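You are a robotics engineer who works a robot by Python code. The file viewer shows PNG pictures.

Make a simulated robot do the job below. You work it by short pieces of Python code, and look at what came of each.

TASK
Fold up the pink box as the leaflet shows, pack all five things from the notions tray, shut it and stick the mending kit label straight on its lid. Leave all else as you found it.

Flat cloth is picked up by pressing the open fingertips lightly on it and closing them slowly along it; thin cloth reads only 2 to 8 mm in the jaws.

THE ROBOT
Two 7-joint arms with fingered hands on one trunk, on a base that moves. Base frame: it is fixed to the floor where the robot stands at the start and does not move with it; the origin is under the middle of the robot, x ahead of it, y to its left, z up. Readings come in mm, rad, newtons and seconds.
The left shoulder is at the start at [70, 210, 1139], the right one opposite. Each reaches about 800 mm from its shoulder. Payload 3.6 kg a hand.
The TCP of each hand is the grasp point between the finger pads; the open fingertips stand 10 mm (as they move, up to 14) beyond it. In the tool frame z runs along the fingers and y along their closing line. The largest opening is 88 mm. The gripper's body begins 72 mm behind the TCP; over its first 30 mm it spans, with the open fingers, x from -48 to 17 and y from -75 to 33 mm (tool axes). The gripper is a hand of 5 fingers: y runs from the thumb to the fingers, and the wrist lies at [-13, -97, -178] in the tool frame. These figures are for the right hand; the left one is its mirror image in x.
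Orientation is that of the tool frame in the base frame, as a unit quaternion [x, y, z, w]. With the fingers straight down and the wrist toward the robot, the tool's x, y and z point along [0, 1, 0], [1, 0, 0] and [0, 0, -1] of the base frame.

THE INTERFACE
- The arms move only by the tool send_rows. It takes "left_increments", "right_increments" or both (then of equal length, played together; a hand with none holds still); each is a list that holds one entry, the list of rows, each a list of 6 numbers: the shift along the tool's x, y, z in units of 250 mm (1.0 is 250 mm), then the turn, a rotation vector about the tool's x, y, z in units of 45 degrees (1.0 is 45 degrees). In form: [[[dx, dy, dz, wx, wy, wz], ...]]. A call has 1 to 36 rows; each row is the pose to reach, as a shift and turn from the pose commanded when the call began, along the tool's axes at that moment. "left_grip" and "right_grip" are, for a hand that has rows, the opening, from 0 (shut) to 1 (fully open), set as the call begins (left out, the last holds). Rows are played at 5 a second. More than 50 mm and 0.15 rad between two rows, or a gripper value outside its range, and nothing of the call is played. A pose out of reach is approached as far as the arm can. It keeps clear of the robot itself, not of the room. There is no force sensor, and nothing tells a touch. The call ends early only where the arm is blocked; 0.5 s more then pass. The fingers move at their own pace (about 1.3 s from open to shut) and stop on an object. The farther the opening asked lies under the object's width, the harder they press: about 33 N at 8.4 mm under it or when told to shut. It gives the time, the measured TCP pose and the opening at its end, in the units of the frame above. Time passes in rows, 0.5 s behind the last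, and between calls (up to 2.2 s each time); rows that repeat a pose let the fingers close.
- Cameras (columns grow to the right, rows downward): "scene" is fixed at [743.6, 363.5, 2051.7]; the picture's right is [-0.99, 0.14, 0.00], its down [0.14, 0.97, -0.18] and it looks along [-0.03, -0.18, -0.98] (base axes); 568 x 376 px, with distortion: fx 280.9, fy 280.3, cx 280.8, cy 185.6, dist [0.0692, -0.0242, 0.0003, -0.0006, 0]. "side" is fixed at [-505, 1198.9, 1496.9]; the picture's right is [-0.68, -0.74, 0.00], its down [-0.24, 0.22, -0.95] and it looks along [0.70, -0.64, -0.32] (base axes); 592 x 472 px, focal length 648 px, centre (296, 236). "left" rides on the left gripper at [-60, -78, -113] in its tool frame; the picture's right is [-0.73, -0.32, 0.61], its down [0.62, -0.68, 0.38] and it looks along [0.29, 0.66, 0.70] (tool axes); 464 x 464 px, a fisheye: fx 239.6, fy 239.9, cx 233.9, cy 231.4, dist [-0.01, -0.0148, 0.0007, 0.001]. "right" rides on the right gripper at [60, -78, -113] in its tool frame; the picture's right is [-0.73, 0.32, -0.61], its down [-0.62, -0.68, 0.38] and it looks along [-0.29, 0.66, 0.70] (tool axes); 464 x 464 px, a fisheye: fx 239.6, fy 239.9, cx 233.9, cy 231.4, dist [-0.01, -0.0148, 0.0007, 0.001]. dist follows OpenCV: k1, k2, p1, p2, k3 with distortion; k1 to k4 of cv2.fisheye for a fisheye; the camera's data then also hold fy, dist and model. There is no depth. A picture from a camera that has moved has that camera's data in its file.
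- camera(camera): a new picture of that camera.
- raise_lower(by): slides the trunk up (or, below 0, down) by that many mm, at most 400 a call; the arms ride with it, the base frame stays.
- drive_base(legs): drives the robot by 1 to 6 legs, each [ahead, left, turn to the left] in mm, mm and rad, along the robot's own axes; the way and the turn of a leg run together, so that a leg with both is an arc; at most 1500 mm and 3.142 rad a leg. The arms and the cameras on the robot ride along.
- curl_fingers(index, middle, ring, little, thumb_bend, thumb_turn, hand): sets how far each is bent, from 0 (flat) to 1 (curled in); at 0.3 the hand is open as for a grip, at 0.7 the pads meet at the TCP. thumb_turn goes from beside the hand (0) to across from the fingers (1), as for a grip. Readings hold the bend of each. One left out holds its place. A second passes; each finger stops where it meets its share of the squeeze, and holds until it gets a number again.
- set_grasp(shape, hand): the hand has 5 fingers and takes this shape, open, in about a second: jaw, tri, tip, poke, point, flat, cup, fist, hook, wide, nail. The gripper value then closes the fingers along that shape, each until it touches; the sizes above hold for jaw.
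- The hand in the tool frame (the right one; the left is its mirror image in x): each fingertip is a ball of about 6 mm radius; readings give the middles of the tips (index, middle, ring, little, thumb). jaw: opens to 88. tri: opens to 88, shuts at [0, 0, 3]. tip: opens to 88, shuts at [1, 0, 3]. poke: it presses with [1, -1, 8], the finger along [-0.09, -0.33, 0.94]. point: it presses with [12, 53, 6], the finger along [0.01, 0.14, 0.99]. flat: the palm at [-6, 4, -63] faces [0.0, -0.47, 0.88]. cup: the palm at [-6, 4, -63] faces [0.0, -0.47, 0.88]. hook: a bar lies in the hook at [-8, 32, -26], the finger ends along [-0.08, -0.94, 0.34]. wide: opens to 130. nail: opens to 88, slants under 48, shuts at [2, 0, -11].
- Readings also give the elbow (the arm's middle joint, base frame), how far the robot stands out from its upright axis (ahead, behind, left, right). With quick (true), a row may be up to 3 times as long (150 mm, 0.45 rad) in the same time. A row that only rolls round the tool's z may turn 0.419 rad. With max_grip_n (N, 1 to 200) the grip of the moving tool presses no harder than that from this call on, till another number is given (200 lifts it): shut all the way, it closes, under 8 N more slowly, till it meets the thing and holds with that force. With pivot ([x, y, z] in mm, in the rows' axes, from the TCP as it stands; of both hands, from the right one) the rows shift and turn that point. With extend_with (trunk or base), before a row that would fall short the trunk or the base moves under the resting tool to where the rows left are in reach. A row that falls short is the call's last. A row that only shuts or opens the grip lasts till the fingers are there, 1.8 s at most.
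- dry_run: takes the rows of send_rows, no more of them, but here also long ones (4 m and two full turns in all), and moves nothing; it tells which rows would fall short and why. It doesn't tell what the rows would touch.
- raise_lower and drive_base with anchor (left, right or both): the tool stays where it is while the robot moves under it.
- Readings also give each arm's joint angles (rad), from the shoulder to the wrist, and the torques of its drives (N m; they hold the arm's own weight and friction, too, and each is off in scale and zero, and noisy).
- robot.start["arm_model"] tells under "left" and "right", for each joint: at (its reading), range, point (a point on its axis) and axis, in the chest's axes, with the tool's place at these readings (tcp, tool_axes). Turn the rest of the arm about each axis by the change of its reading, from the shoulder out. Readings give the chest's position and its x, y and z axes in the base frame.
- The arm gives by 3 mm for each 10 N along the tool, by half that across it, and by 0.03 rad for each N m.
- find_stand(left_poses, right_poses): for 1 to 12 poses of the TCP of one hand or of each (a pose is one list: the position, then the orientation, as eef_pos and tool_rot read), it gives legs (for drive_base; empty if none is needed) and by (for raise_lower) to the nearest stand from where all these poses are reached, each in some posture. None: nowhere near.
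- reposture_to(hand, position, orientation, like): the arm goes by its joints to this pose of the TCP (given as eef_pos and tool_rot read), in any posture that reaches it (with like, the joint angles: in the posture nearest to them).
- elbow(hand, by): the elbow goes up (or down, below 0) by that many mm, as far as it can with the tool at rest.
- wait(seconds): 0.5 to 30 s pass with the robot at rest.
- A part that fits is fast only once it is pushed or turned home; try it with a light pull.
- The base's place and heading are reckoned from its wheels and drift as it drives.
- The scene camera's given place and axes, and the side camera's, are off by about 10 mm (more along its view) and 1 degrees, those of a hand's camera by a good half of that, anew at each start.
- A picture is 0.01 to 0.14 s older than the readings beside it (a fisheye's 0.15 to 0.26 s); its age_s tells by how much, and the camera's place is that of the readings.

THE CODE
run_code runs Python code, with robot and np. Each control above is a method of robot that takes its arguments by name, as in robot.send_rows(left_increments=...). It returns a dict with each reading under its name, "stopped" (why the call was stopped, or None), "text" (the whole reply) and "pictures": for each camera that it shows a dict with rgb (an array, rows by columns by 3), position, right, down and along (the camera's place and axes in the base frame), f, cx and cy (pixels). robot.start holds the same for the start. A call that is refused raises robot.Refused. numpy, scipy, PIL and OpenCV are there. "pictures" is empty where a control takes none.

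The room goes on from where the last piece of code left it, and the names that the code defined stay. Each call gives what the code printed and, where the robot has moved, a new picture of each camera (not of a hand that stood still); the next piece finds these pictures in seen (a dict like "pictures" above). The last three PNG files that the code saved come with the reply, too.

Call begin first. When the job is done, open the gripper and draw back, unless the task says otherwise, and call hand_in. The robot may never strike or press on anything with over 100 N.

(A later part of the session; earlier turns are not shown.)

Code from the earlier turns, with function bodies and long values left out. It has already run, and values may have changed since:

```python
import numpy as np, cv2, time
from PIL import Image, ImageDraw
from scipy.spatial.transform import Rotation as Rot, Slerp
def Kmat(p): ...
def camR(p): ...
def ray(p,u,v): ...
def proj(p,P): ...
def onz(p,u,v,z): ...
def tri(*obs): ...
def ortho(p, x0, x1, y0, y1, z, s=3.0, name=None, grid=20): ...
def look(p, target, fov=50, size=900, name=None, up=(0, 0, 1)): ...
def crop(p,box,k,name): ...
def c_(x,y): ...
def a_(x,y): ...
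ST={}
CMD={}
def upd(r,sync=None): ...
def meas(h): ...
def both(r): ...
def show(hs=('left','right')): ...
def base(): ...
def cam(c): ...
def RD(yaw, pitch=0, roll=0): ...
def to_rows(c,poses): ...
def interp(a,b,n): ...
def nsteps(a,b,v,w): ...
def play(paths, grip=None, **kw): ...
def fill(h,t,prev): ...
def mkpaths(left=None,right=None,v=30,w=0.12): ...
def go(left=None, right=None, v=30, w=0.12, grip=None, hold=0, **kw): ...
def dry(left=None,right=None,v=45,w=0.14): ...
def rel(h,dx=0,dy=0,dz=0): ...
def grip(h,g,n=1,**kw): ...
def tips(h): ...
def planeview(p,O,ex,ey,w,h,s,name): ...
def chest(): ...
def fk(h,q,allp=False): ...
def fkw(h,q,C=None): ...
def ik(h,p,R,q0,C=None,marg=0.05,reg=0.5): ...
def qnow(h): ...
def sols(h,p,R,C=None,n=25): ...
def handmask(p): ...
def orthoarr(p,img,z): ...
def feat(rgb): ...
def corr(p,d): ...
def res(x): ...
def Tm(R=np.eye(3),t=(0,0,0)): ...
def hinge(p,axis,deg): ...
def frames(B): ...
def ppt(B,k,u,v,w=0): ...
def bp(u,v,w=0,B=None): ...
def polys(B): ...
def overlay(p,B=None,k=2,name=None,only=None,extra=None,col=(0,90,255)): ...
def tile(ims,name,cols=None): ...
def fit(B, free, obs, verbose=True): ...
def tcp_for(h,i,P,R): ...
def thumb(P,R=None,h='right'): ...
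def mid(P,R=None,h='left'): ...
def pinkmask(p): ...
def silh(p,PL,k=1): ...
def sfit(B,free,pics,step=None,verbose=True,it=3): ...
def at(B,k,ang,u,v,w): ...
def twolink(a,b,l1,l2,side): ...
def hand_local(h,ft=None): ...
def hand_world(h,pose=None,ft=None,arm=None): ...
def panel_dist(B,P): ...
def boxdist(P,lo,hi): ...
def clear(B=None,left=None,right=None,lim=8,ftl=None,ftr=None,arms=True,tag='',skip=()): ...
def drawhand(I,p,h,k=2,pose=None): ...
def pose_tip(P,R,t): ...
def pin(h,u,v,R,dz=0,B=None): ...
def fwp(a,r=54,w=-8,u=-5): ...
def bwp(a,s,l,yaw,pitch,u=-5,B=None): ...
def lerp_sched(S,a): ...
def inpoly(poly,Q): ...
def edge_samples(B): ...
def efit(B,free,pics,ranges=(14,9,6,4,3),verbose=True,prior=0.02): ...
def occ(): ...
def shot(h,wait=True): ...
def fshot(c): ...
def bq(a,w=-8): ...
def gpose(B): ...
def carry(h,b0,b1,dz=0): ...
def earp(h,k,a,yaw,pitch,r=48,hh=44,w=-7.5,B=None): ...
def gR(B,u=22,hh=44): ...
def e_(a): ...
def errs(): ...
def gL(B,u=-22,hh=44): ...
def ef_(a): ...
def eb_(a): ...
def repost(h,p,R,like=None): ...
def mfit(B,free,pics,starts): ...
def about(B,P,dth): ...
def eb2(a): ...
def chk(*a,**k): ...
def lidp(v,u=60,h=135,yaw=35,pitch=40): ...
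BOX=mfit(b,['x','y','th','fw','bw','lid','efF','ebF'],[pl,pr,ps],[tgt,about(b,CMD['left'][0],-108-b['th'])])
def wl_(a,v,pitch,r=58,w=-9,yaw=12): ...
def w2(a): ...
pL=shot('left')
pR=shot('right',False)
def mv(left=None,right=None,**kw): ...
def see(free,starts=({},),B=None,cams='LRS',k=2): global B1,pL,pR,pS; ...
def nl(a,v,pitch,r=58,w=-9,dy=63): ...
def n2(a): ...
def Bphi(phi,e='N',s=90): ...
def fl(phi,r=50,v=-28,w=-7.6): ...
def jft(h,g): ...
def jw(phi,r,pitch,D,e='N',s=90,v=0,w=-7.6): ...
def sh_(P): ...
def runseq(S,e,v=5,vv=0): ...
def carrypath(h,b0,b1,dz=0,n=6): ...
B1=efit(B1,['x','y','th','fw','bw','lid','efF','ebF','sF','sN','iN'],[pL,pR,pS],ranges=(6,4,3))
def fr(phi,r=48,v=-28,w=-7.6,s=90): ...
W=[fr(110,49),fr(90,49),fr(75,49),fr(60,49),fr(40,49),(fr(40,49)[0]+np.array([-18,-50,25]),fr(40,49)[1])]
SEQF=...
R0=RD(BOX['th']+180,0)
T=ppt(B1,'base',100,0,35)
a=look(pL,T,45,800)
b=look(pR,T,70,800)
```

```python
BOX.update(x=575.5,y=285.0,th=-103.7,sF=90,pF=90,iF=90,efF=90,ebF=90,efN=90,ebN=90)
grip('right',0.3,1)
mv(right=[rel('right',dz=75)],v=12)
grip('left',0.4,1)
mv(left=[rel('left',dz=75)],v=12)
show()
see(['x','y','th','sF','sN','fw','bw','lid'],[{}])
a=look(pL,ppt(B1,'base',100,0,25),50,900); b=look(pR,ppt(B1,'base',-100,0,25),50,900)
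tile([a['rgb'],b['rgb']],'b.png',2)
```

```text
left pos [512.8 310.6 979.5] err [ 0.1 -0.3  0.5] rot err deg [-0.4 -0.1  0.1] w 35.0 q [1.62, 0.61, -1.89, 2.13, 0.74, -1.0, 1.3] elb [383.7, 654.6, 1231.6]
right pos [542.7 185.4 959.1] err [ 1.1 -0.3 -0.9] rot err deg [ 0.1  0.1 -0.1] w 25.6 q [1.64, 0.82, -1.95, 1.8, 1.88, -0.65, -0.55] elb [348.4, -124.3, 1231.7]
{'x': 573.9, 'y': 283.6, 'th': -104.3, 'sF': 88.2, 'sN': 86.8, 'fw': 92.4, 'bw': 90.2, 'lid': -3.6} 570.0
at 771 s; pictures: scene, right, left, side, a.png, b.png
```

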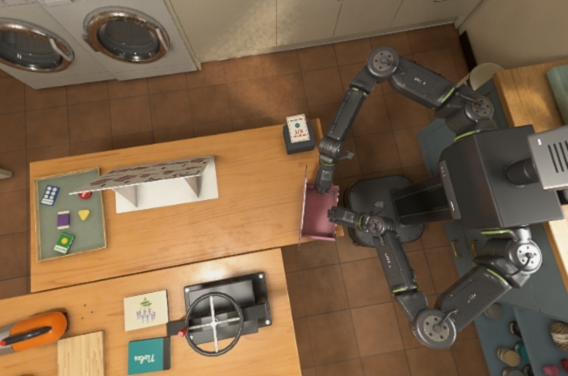

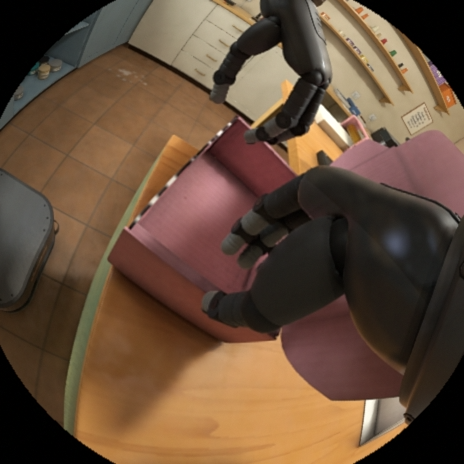

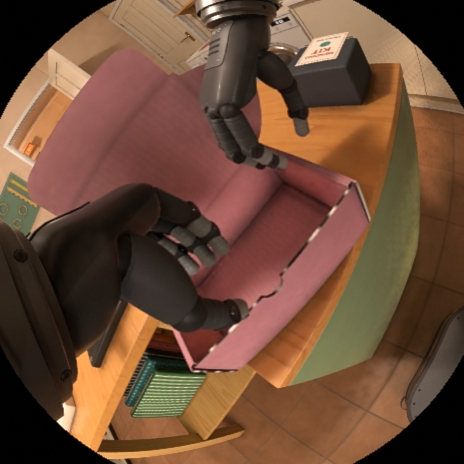

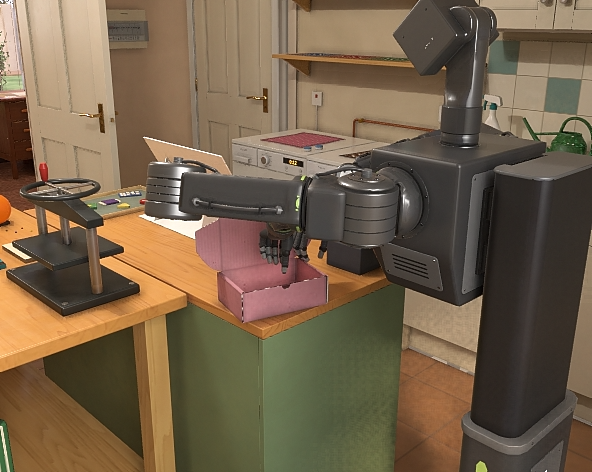

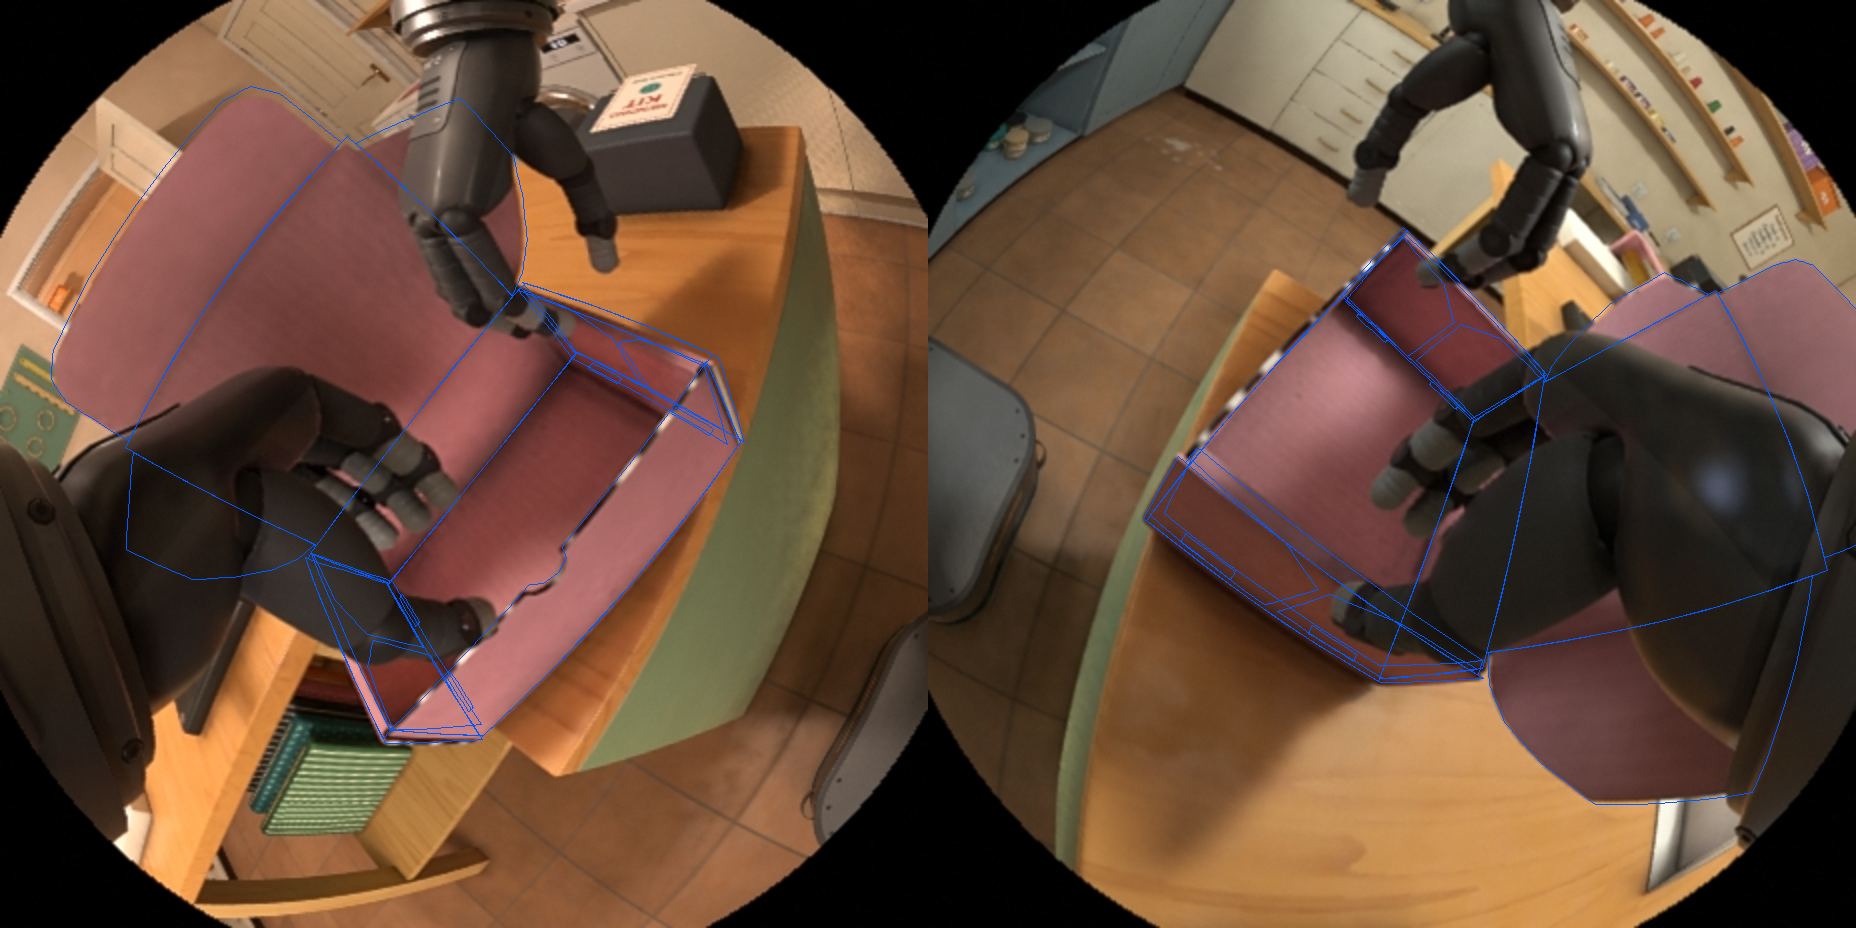

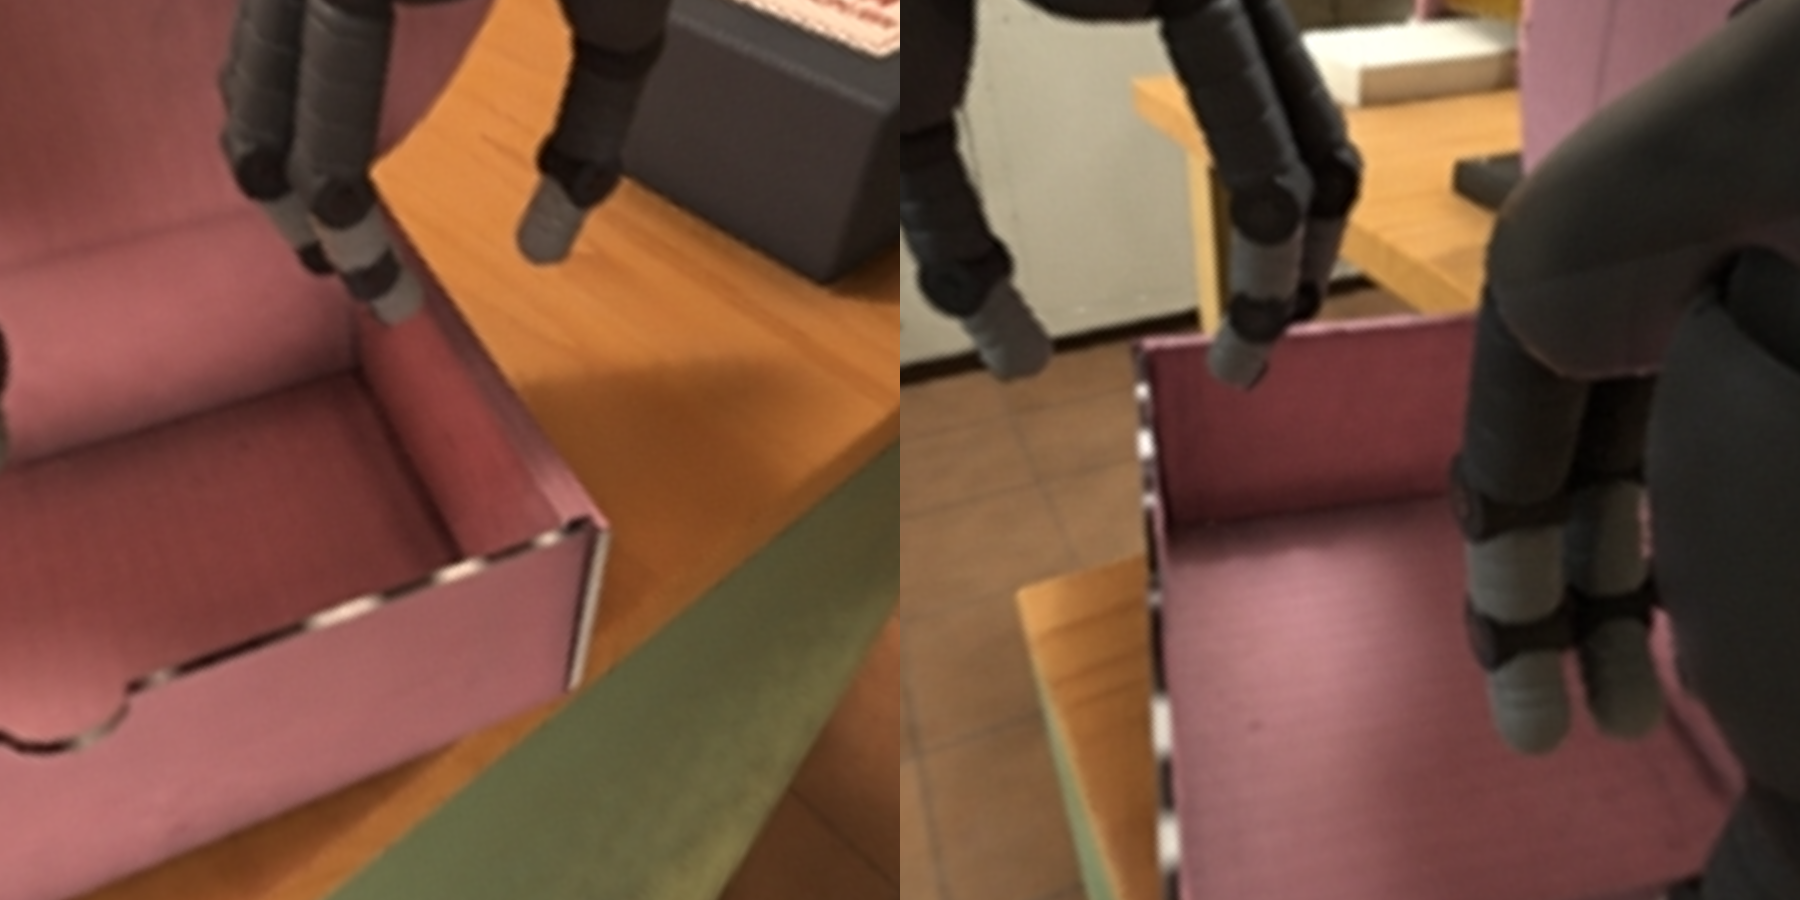

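```python
def bortho(p,B,u0,u1,v0,v1,h,s=6,lines=()):
    us=np.arange(u0,u1,1/s); vs=np.arange(v1,v0,-1/s); U,V=np.meshgrid(us,vs); T=frames(B)['base']
    P=np.c_[U.ravel(),V.ravel(),np.full(U.size,h)]@T[:3,:3].T+T[:3,3]
    uv=proj(p,P).astype(np.float32); im=cv2.remap(p['rgb'],uv[:,0].reshape(U.shape),uv[:,1].reshape(U.shape),cv2.INTER_CUBIC)
    I=Image.fromarray(im); D=ImageDraw.Draw(I,'RGBA')
    for u in range(int(np.ceil(u0/10))*10,int(u1),10): D.line([((u-u0)*s,0),((u-u0)*s,14)],fill=(0,0,255,200)); D.text(((u-u0)*s+2,14),str(u),fill=(255,255,0,255))
    for v in range(int(np.ceil(v0/10))*10,int(v1),10): D.line([(0,(v1-v)*s),(14,(v1-v)*s)],fill=(0,0,255,200)); D.text((16,(v1-v)*s-5),str(v),fill=(255,255,0,255))
    for u in lines: D.line([((u-u0)*s,0),((u-u0)*s,I.size[1])],fill=(0,255,255,90))
    return I
def gam(I,g=0.6): return Image.fromarray((255*(np.array(I)/255.)**g).astype(np.uint8))
BL=efit(B1,['x','y','th'],[pL],ranges=(4,3)); BR=efit(B1,['x','y','th'],[pR],ranges=(4,3))
tile([gam(bortho(pR,BR,-130,-60,-75,75,0,6,(-101.5,))),gam(bortho(pL,BL,60,130,-75,75,0,6,(101.5,)))],'b.png')
```

```text
{'x': 574.5, 'y': 285.8, 'th': -104.1} n 234 med 0.48
{'x': 573.5, 'y': 282.6, 'th': -104.2} n 273 med 0.46
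at 771 s; pictures: b.png
```

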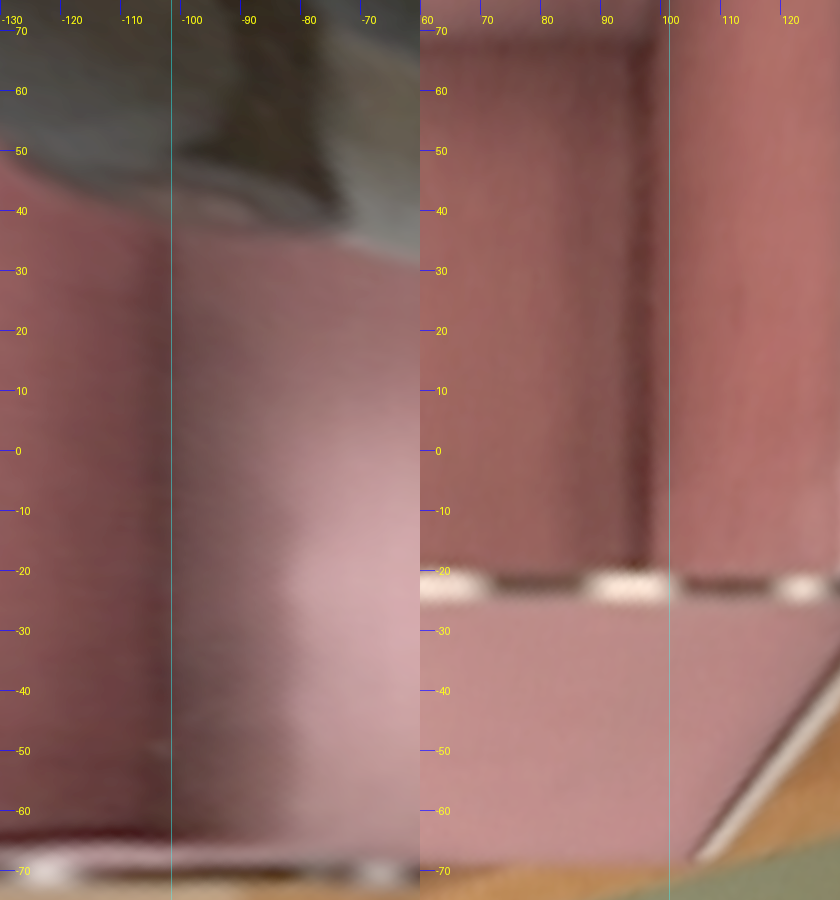

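```python
BOX.update(x=574,y=284.2,th=-104.2,fw=91.5,bw=89.5,lid=-3.5)
g=(ppt(BOX,'fw',-12,-68-44,-0.8),RD(75+BOX['th'],3))
def moved(B,pose0,pose1):
    T=frames(B)['base']; dR=pose1[1]*pose0[1].inv(); R=dR*Rot.from_matrix(T[:3,:3]); t=pose1[0]+dR.apply(T[:3,3]-pose0[0])
    e=R.as_euler('xyz',degrees=True); return dict(B,x=t[0],y=t[1],z=t[2],rx=e[0],ry=e[1],th=e[2])
vax=frames(BOX)['base'][:3,1]
g2=(g[0]+[5,10,150],Rot.from_rotvec(-np.radians(50)*vax)*g[1])
B2=moved(BOX,g,g2); print({k:round(B2[k],1) for k in ('x','y','z','rx','ry','th')}, bp(106,0,0,B2).round(0), bp(-106,0,0,B2).round(0))
rp0=(np.array([500,70,1000.]),RD(45,15)); rp=(np.array([600,135,945.]),RD(45,28))
clear(BOX,right=rp0,left=g)
for t in (0.3,.6,1):
    q_=interp((g[0]+[0,0,100],g[1]),g2,10)[int(t*10)-1]; clear(moved(BOX,g,q_),left=q_,right=rp0,ftl=jft('left',0),ftr=jft('right',0),skip=('fw',))
clear(B2,left=g2,right=rp,ftl=jft('left',0),ftr=jft('right',0),skip=('fw',),lim=30)
d=dry(right=[rel('right',dz=30),rp0,rp]); d=dry(left=[g,(g[0]+[0,0,100],g[1]),g2])
```

```text
{'x': np.float64(571.8), 'y': np.float64(265.7), 'z': np.float64(1037.9), 'rx': np.float64(0.0), 'ry': np.float64(-50.0), 'th': np.float64(-104.2)} [ 555.  200. 1119.] [588. 332. 957.]
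 hands 194 (ix0/ix2) 
 hands 203 (ix2/ix1) 
 hands 210 (ix3/ix1) 
 hands 216 (ixT/ix1) 
 hands 188 (ixT/ix0) 
every row is in reach
right fingertips at the last pose, as now bent (base frame): [[609.0, 151.0, 951.0], [619.0, 141.0, 951.0], [629.0, 130.0, 954.0], [635.0, 119.0, 964.0], [589.0, 123.0, 933.0]]
every row is in reach
left fingertips at the last pose, as now bent (base frame): [[535.0, 310.0, 1065.0], [541.0, 318.0, 1055.0], [548.0, 327.0, 1046.0], [556.0, 341.0, 1043.0], [495.0, 331.0, 1051.0]]
at 771 s; pictures: scene, side
```

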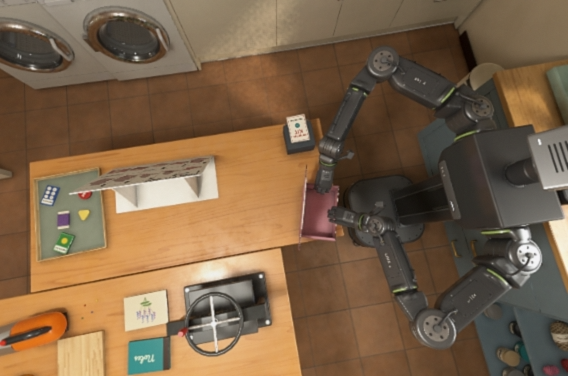

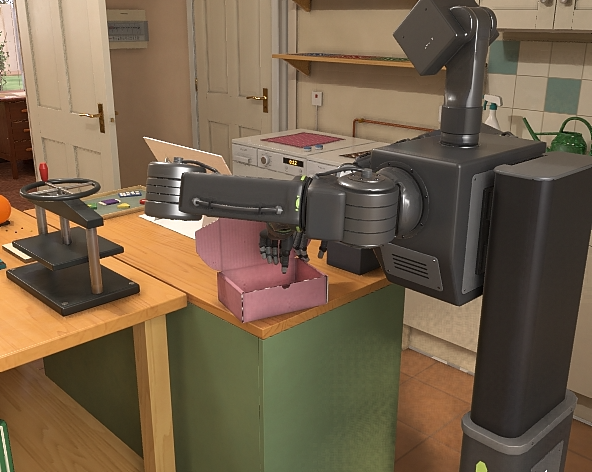

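```python
if mv(right=[rel('right',dz=30),rp0],v=20,grip={'right':0.1}) and mv(left=[g],v=15):
    grip('left',0,2,max_grip_n=30)
    mv(left=[(g[0]+[0,0,40],g[1])],v=8)
show()
see(['x','y','z','th','rx','ry'],[{}],B=dict(BOX,z=903))
```

```text
left pos [512.3 312.8 948.9] err [0.9 0.4 1.9] rot err deg [-0.3  0.1 -0.1] w 0.0 q [1.52, 0.59, -1.92, 2.09, 0.62, -0.99, 1.34] elb [386.5, 650.1, 1213.1]
right pos [500.9  70.8 999.7] err [ 0.9  0.8 -0.3] rot err deg [-0.4  0.2 -0.1] w 8.0 q [1.59, 1.43, -1.92, 2.2, 1.34, -0.4, 0.04] elb [193.1, -217.1, 1227.4]
{'x': 565.4, 'y': 294.6, 'z': 888.8, 'th': -96.6, 'rx': -13.1, 'ry': 1.7} 721.0
at 779 s; pictures: scene, right, left, side, a.png
```

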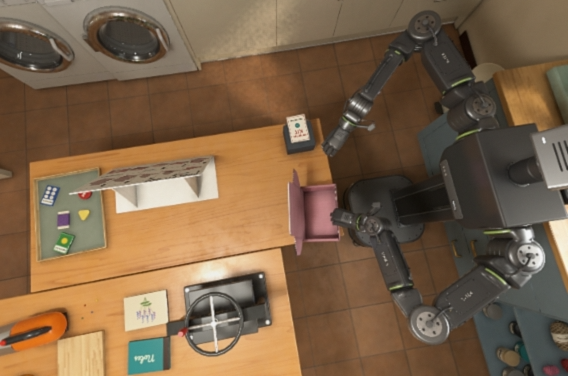

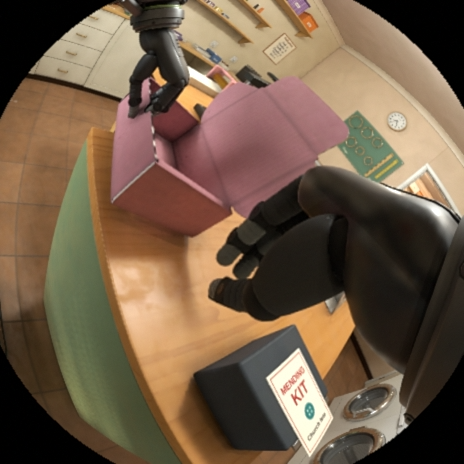

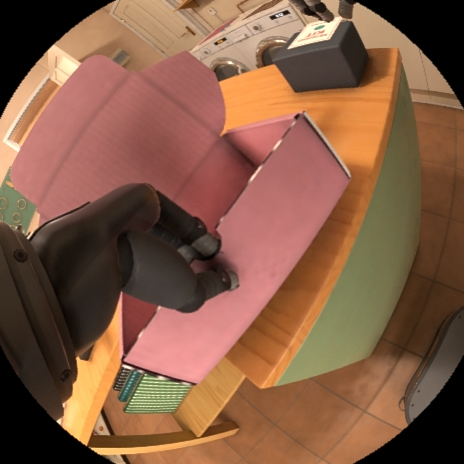

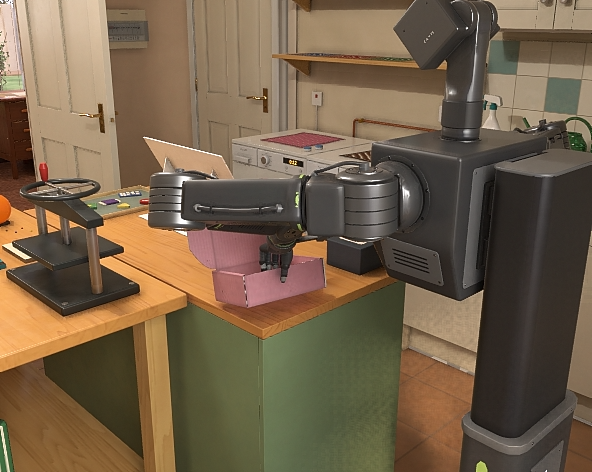

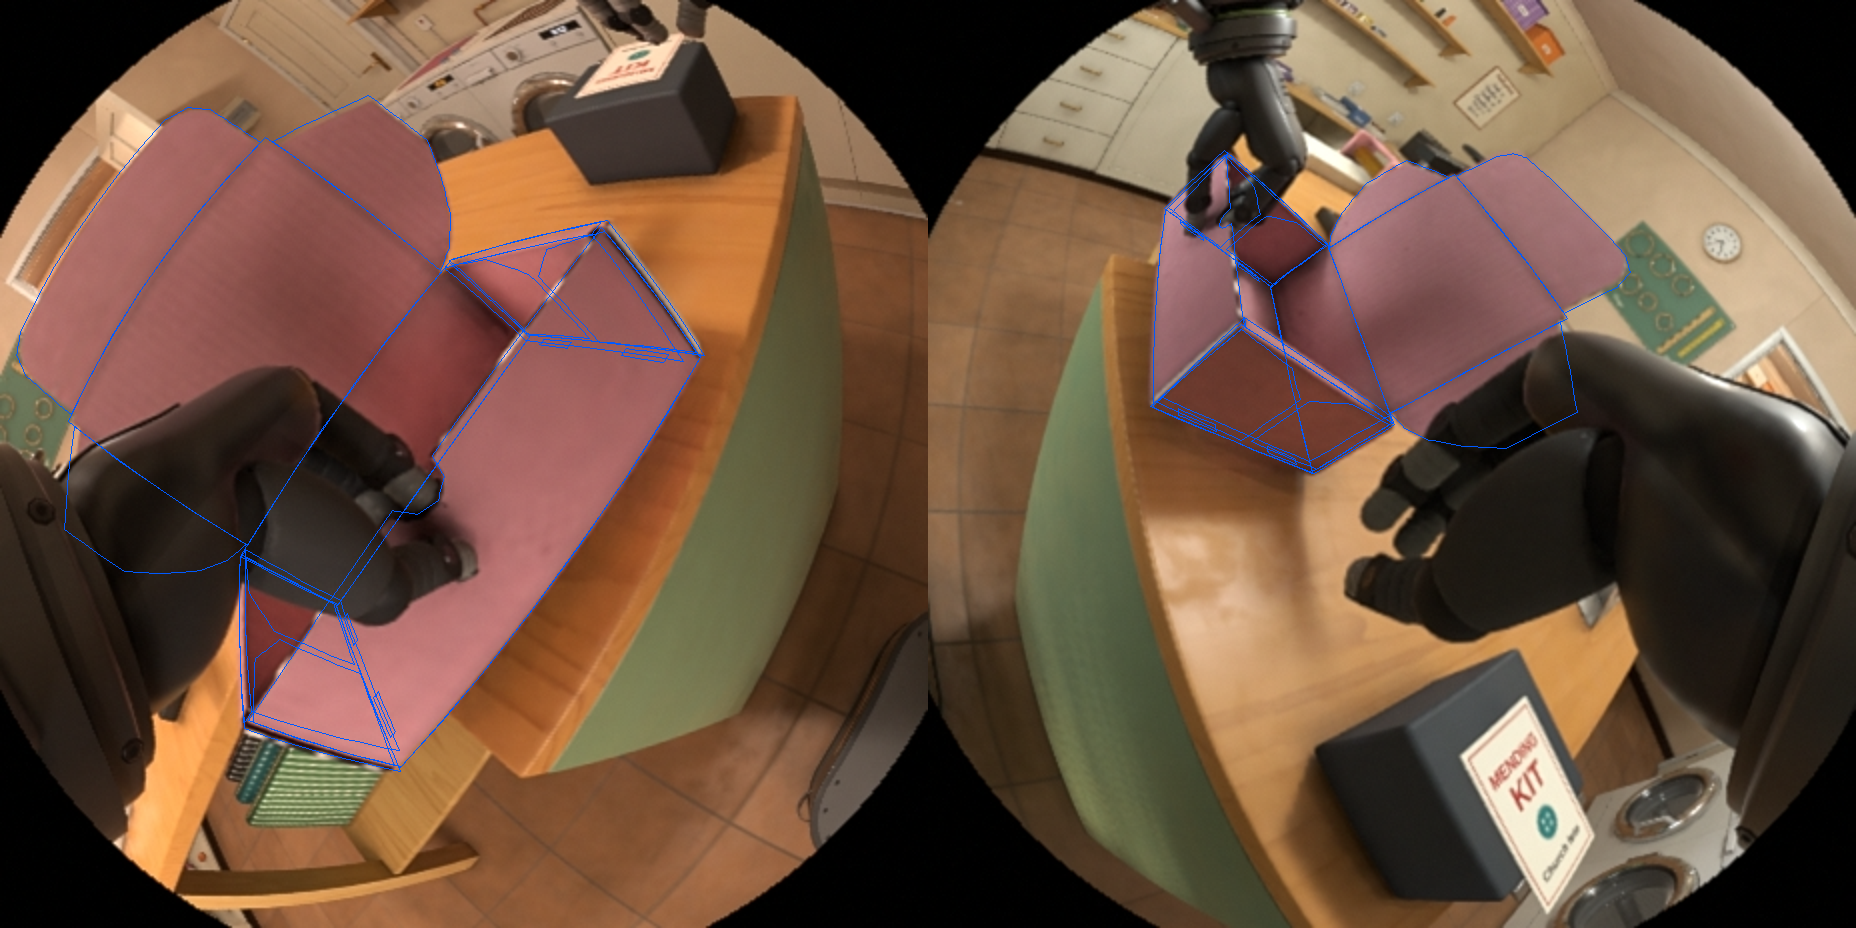

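```python
Bh=dict(B1); gh=CMD['left']
g2=(gh[0]+[15,0,150],gh[1]); B2=moved(Bh,gh,g2)
rp1=(np.array([520,130,950.]),RD(35,32)); rp=(np.array([565,185,902.]),RD(32,48))
for w_ in (rp0,rp1,rp): clear(B2,left=g2,right=w_,ftl=jft('left',0),ftr=jft('right',0.1),skip=('fw',),lim=35)
if mv(left=[g2],v=10) and mv(right=[rp1,rp],v=15,w=0.08):
    see(['x','y','z','th','rx','ry'],[{}],B=B2)
    a=look(pR,bp(100,0,0,B1),50,900); b=look(pR,bp(-100,0,0,B1),35,900)
    tile([gam(a['rgb']),gam(b['rgb'])],'b.png',2)
show()
```

```text
hands 208 (ix2/ix1) L-base:thT=33
 hands 181 (ixT/ix1) L-base:thT=33
 hands 175 (ixT/ix0) L-base:thT=33 | R-table:thT=25,th2=26,th1=33
{'x': 579.0, 'y': 293.0, 'z': 1036.1, 'th': -100.4, 'rx': -13.7, 'ry': 1.5} 590.0
left pos [ 526.2  314.1 1097.2] err [-0.2  1.7  0.2] rot err deg [-0.3 -0.3 -0.1] w 0.0 q [1.84, 0.63, -1.76, 2.11, 1.11, -1.06, 1.14] elb [372.1, 661.4, 1302.5]
right pos [564.7 185.  901.8] err [-0.3  0.  -0.2] rot err deg [-0.3  0.1 -0.1] w 8.0 q [0.31, 0.84, -0.96, 1.86, -1.17, -0.33, 1.95] elb [207.8, -131.3, 1030.3]
at 786 s; pictures: scene, right, left, side, a.png, b.png
```

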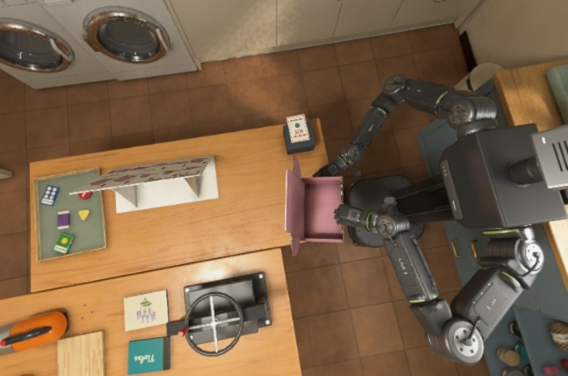

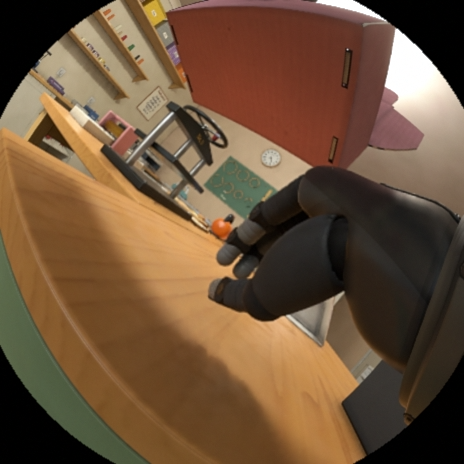

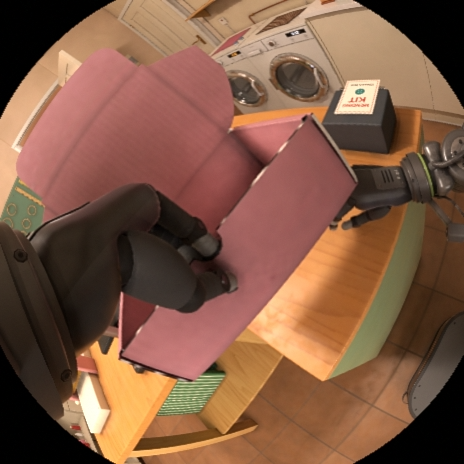

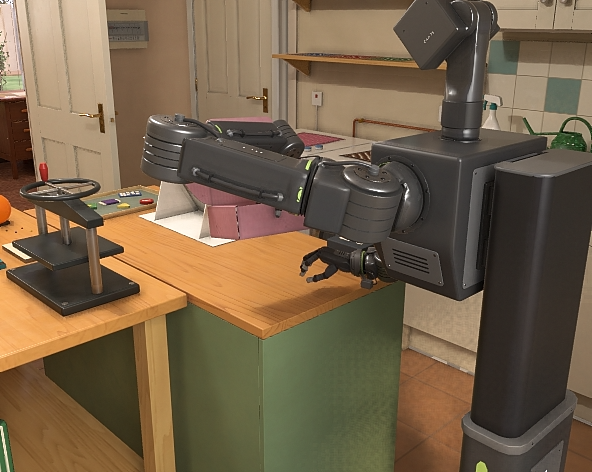

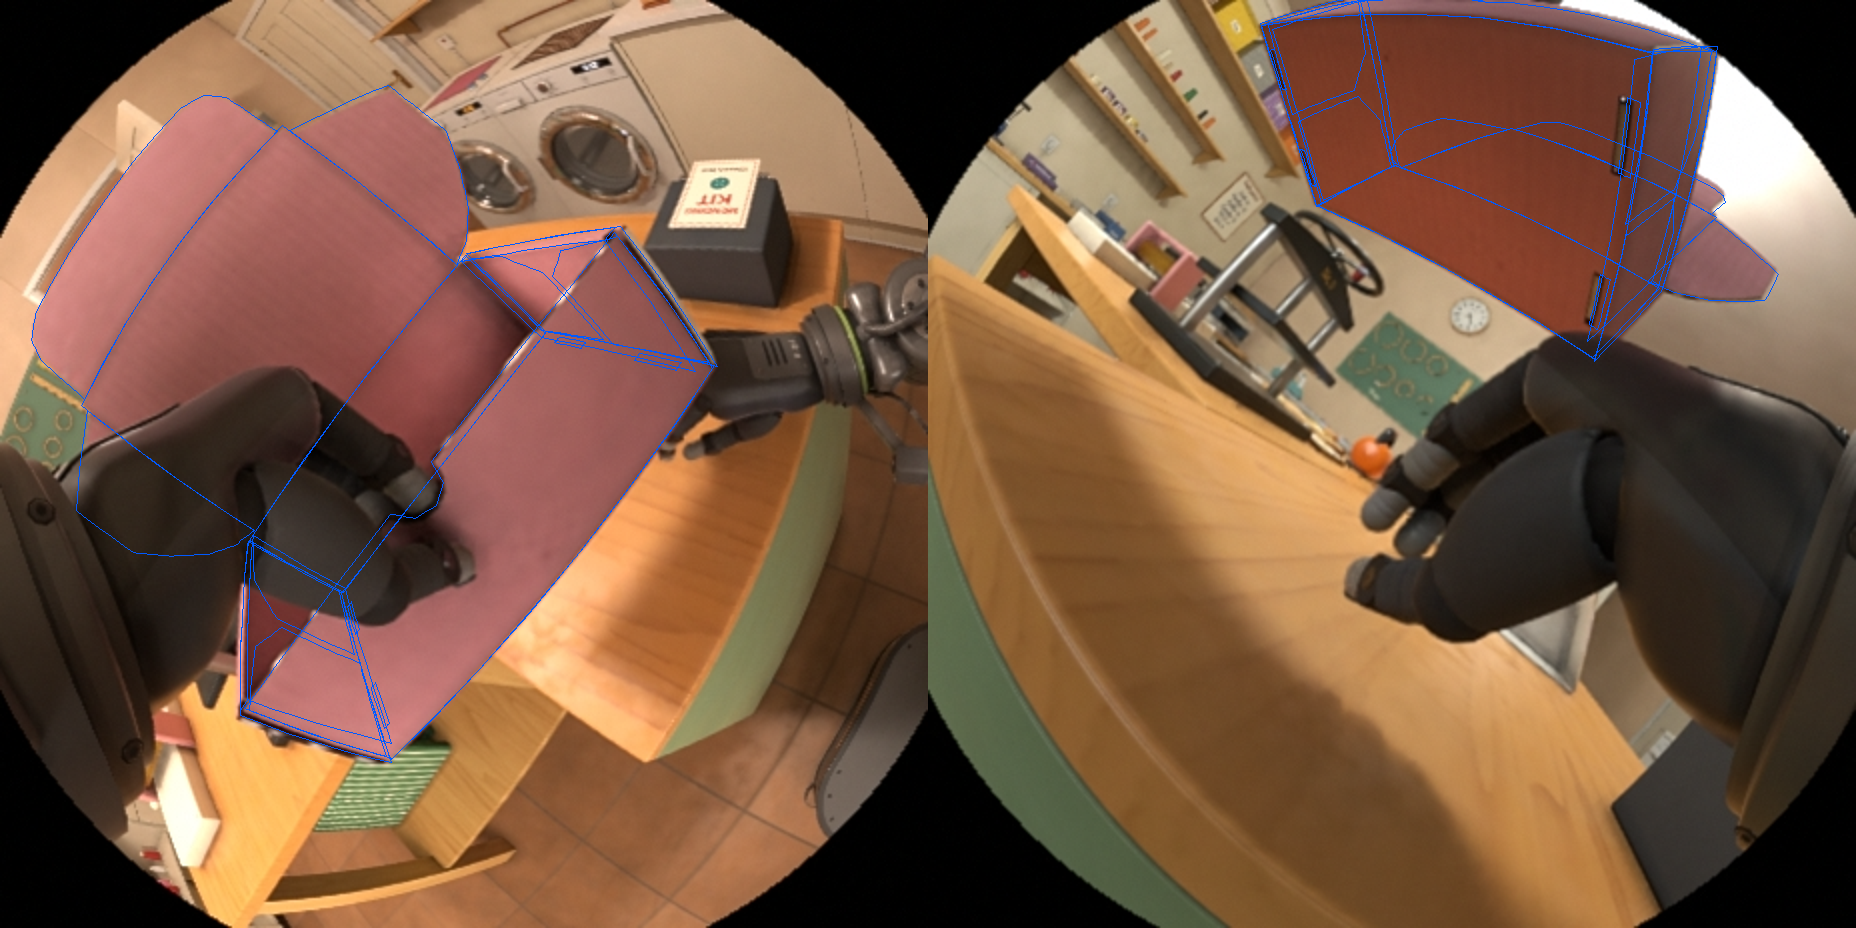

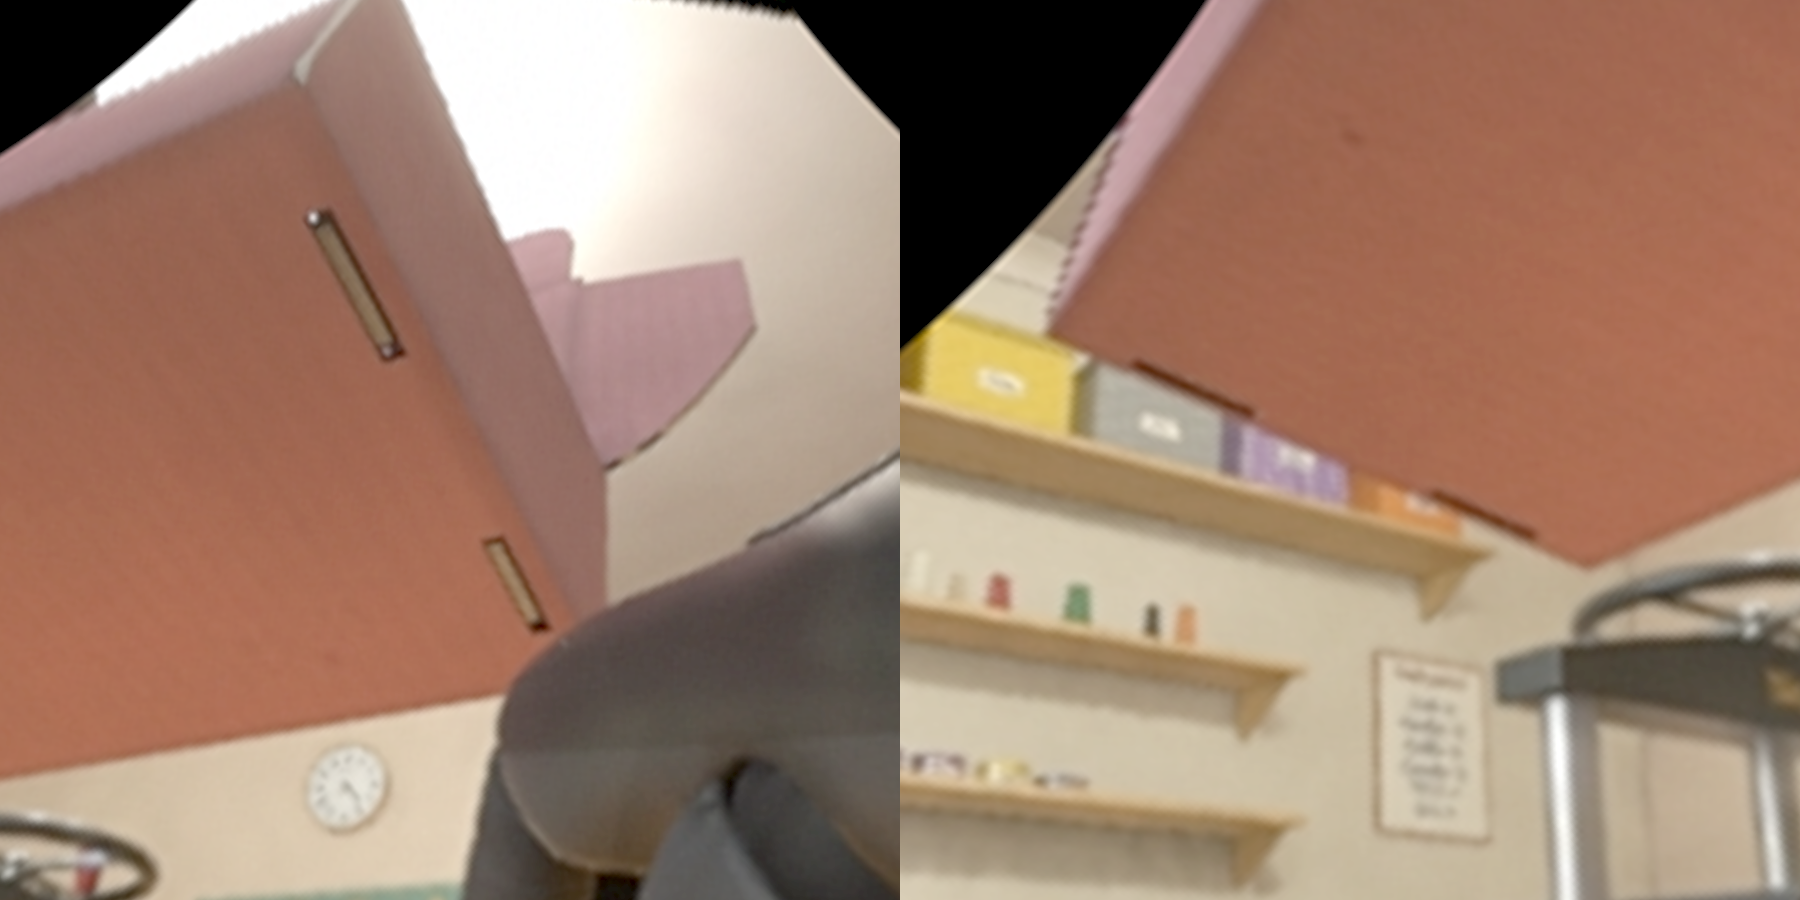

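```python
Bh=dict(B1)
rp2=(np.array([545,330,902.]),RD(34,48))
clear(Bh,right=rp2,ftl=jft('left',0),ftr=jft('right',0.1),skip=('fw',),lim=35)
if mv(right=[rp2],v=15):
    pR=shot('right')
    b=look(pR,bp(-100,0,0,Bh),45,900)
    gam(b['rgb']).save('b.png')
show()
```

```text
hands 114 (thT/md0) R-table:thT=25,th2=26,th1=33
left pos [ 526.2  314.3 1097.2] err [-0.2  1.9  0.2] rot err deg [-0.4 -0.2 -0.1] w 0.0 q [1.85, 0.63, -1.76, 2.11, 1.12, -1.07, 1.14] elb [376.2, 659.8, 1302.5]
right pos [545.  331.1 900.2] err [ 0.   1.1 -1.8] rot err deg [-0.4  0.1 -0.1] w 8.0 q [0.46, 0.52, -1.2, 1.83, -0.87, -0.56, 1.52] elb [255.1, -46.8, 987.7]
at 789 s; pictures: scene, right, side, b.png
```

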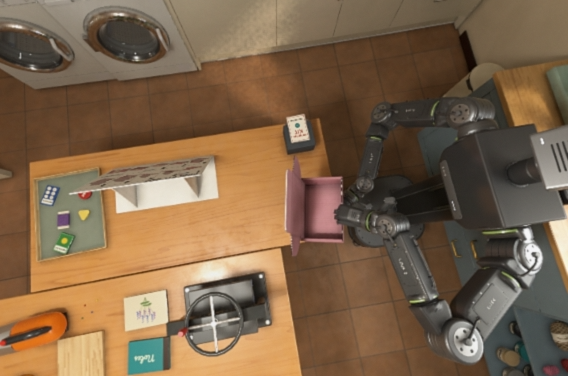

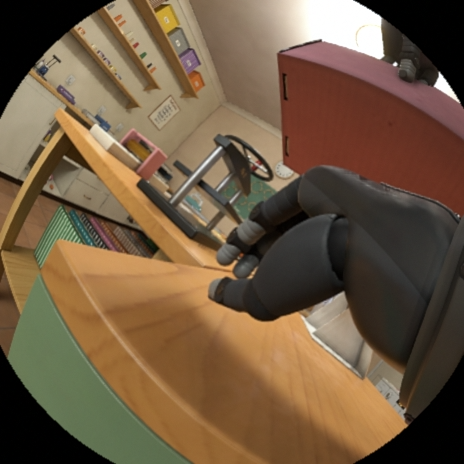

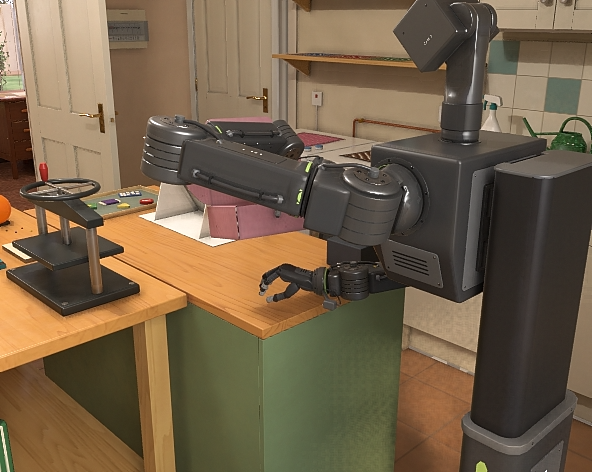

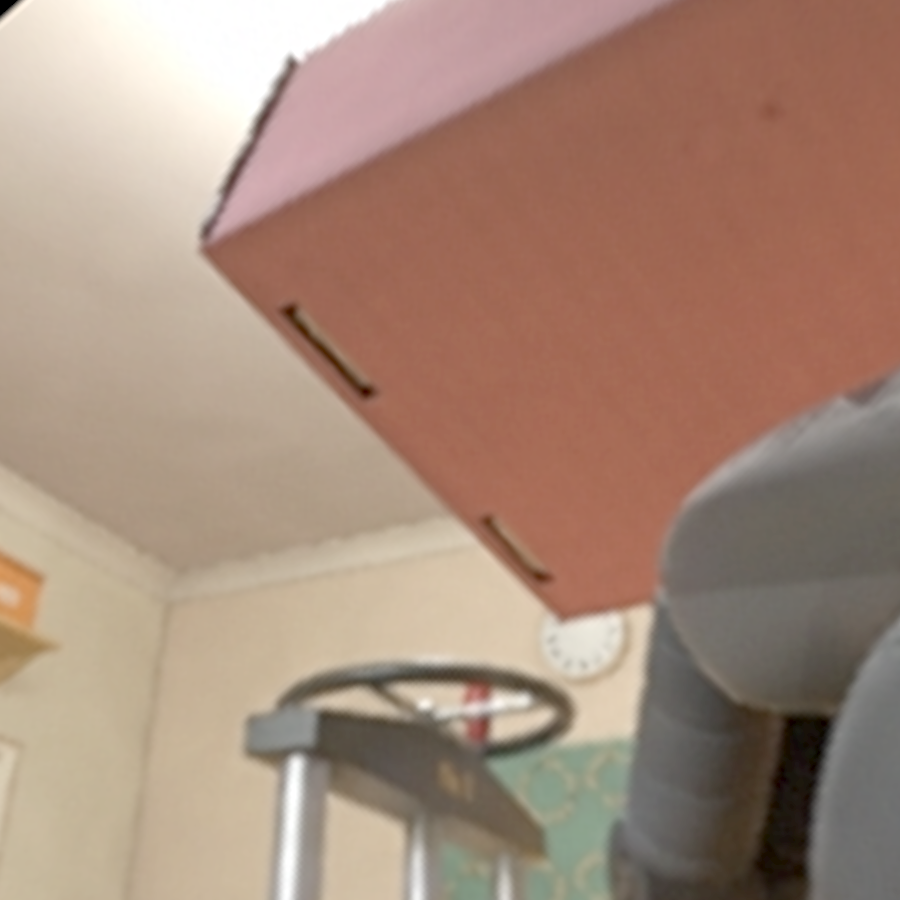

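```python
ok=mv(right=[rp,rp1,rp0],v=18,w=0.09)
BT=dict(BOX,x=625,y=245,th=-92,z=863,rx=0,ry=0)
gd=(ppt(BT,'fw',-12,-68-44,-0.8),RD(72+BT['th'],3))
clear(BT,left=gd,skip=('fw',),lim=30)
if ok and mv(left=[(gd[0]+[0,0,90],gd[1])],v=10,w=0.05):
    see(['x','y','z','th','rx','ry'],[{}],B=moved(Bh,g2,CMD['left']))
show()
```

```text
hands 126 (cam/ix2) 
{'x': 612.9, 'y': 247.5, 'z': 937.6, 'th': -92.7, 'rx': -14.1, 'ry': 1.8} 572.0
left pos [558.1 260.6 998.9] err [0.3 1.2 1.9] rot err deg [-0.  -0.  -0.2] w 0.0 q [1.63, 0.37, -1.84, 1.89, 0.83, -1.11, 1.42] elb [412.9, 590.2, 1242.5]
right pos [500.4  68.3 998.5] err [ 0.4 -1.7 -1.5] rot err deg [-0.2 -0.1 -0.4] w 8.0 q [1.68, 1.43, -2.0, 2.2, 1.34, -0.4, 0.06] elb [196.0, -218.5, 1230.4]
at 797 s; pictures: scene, right, left, side, a.png
```

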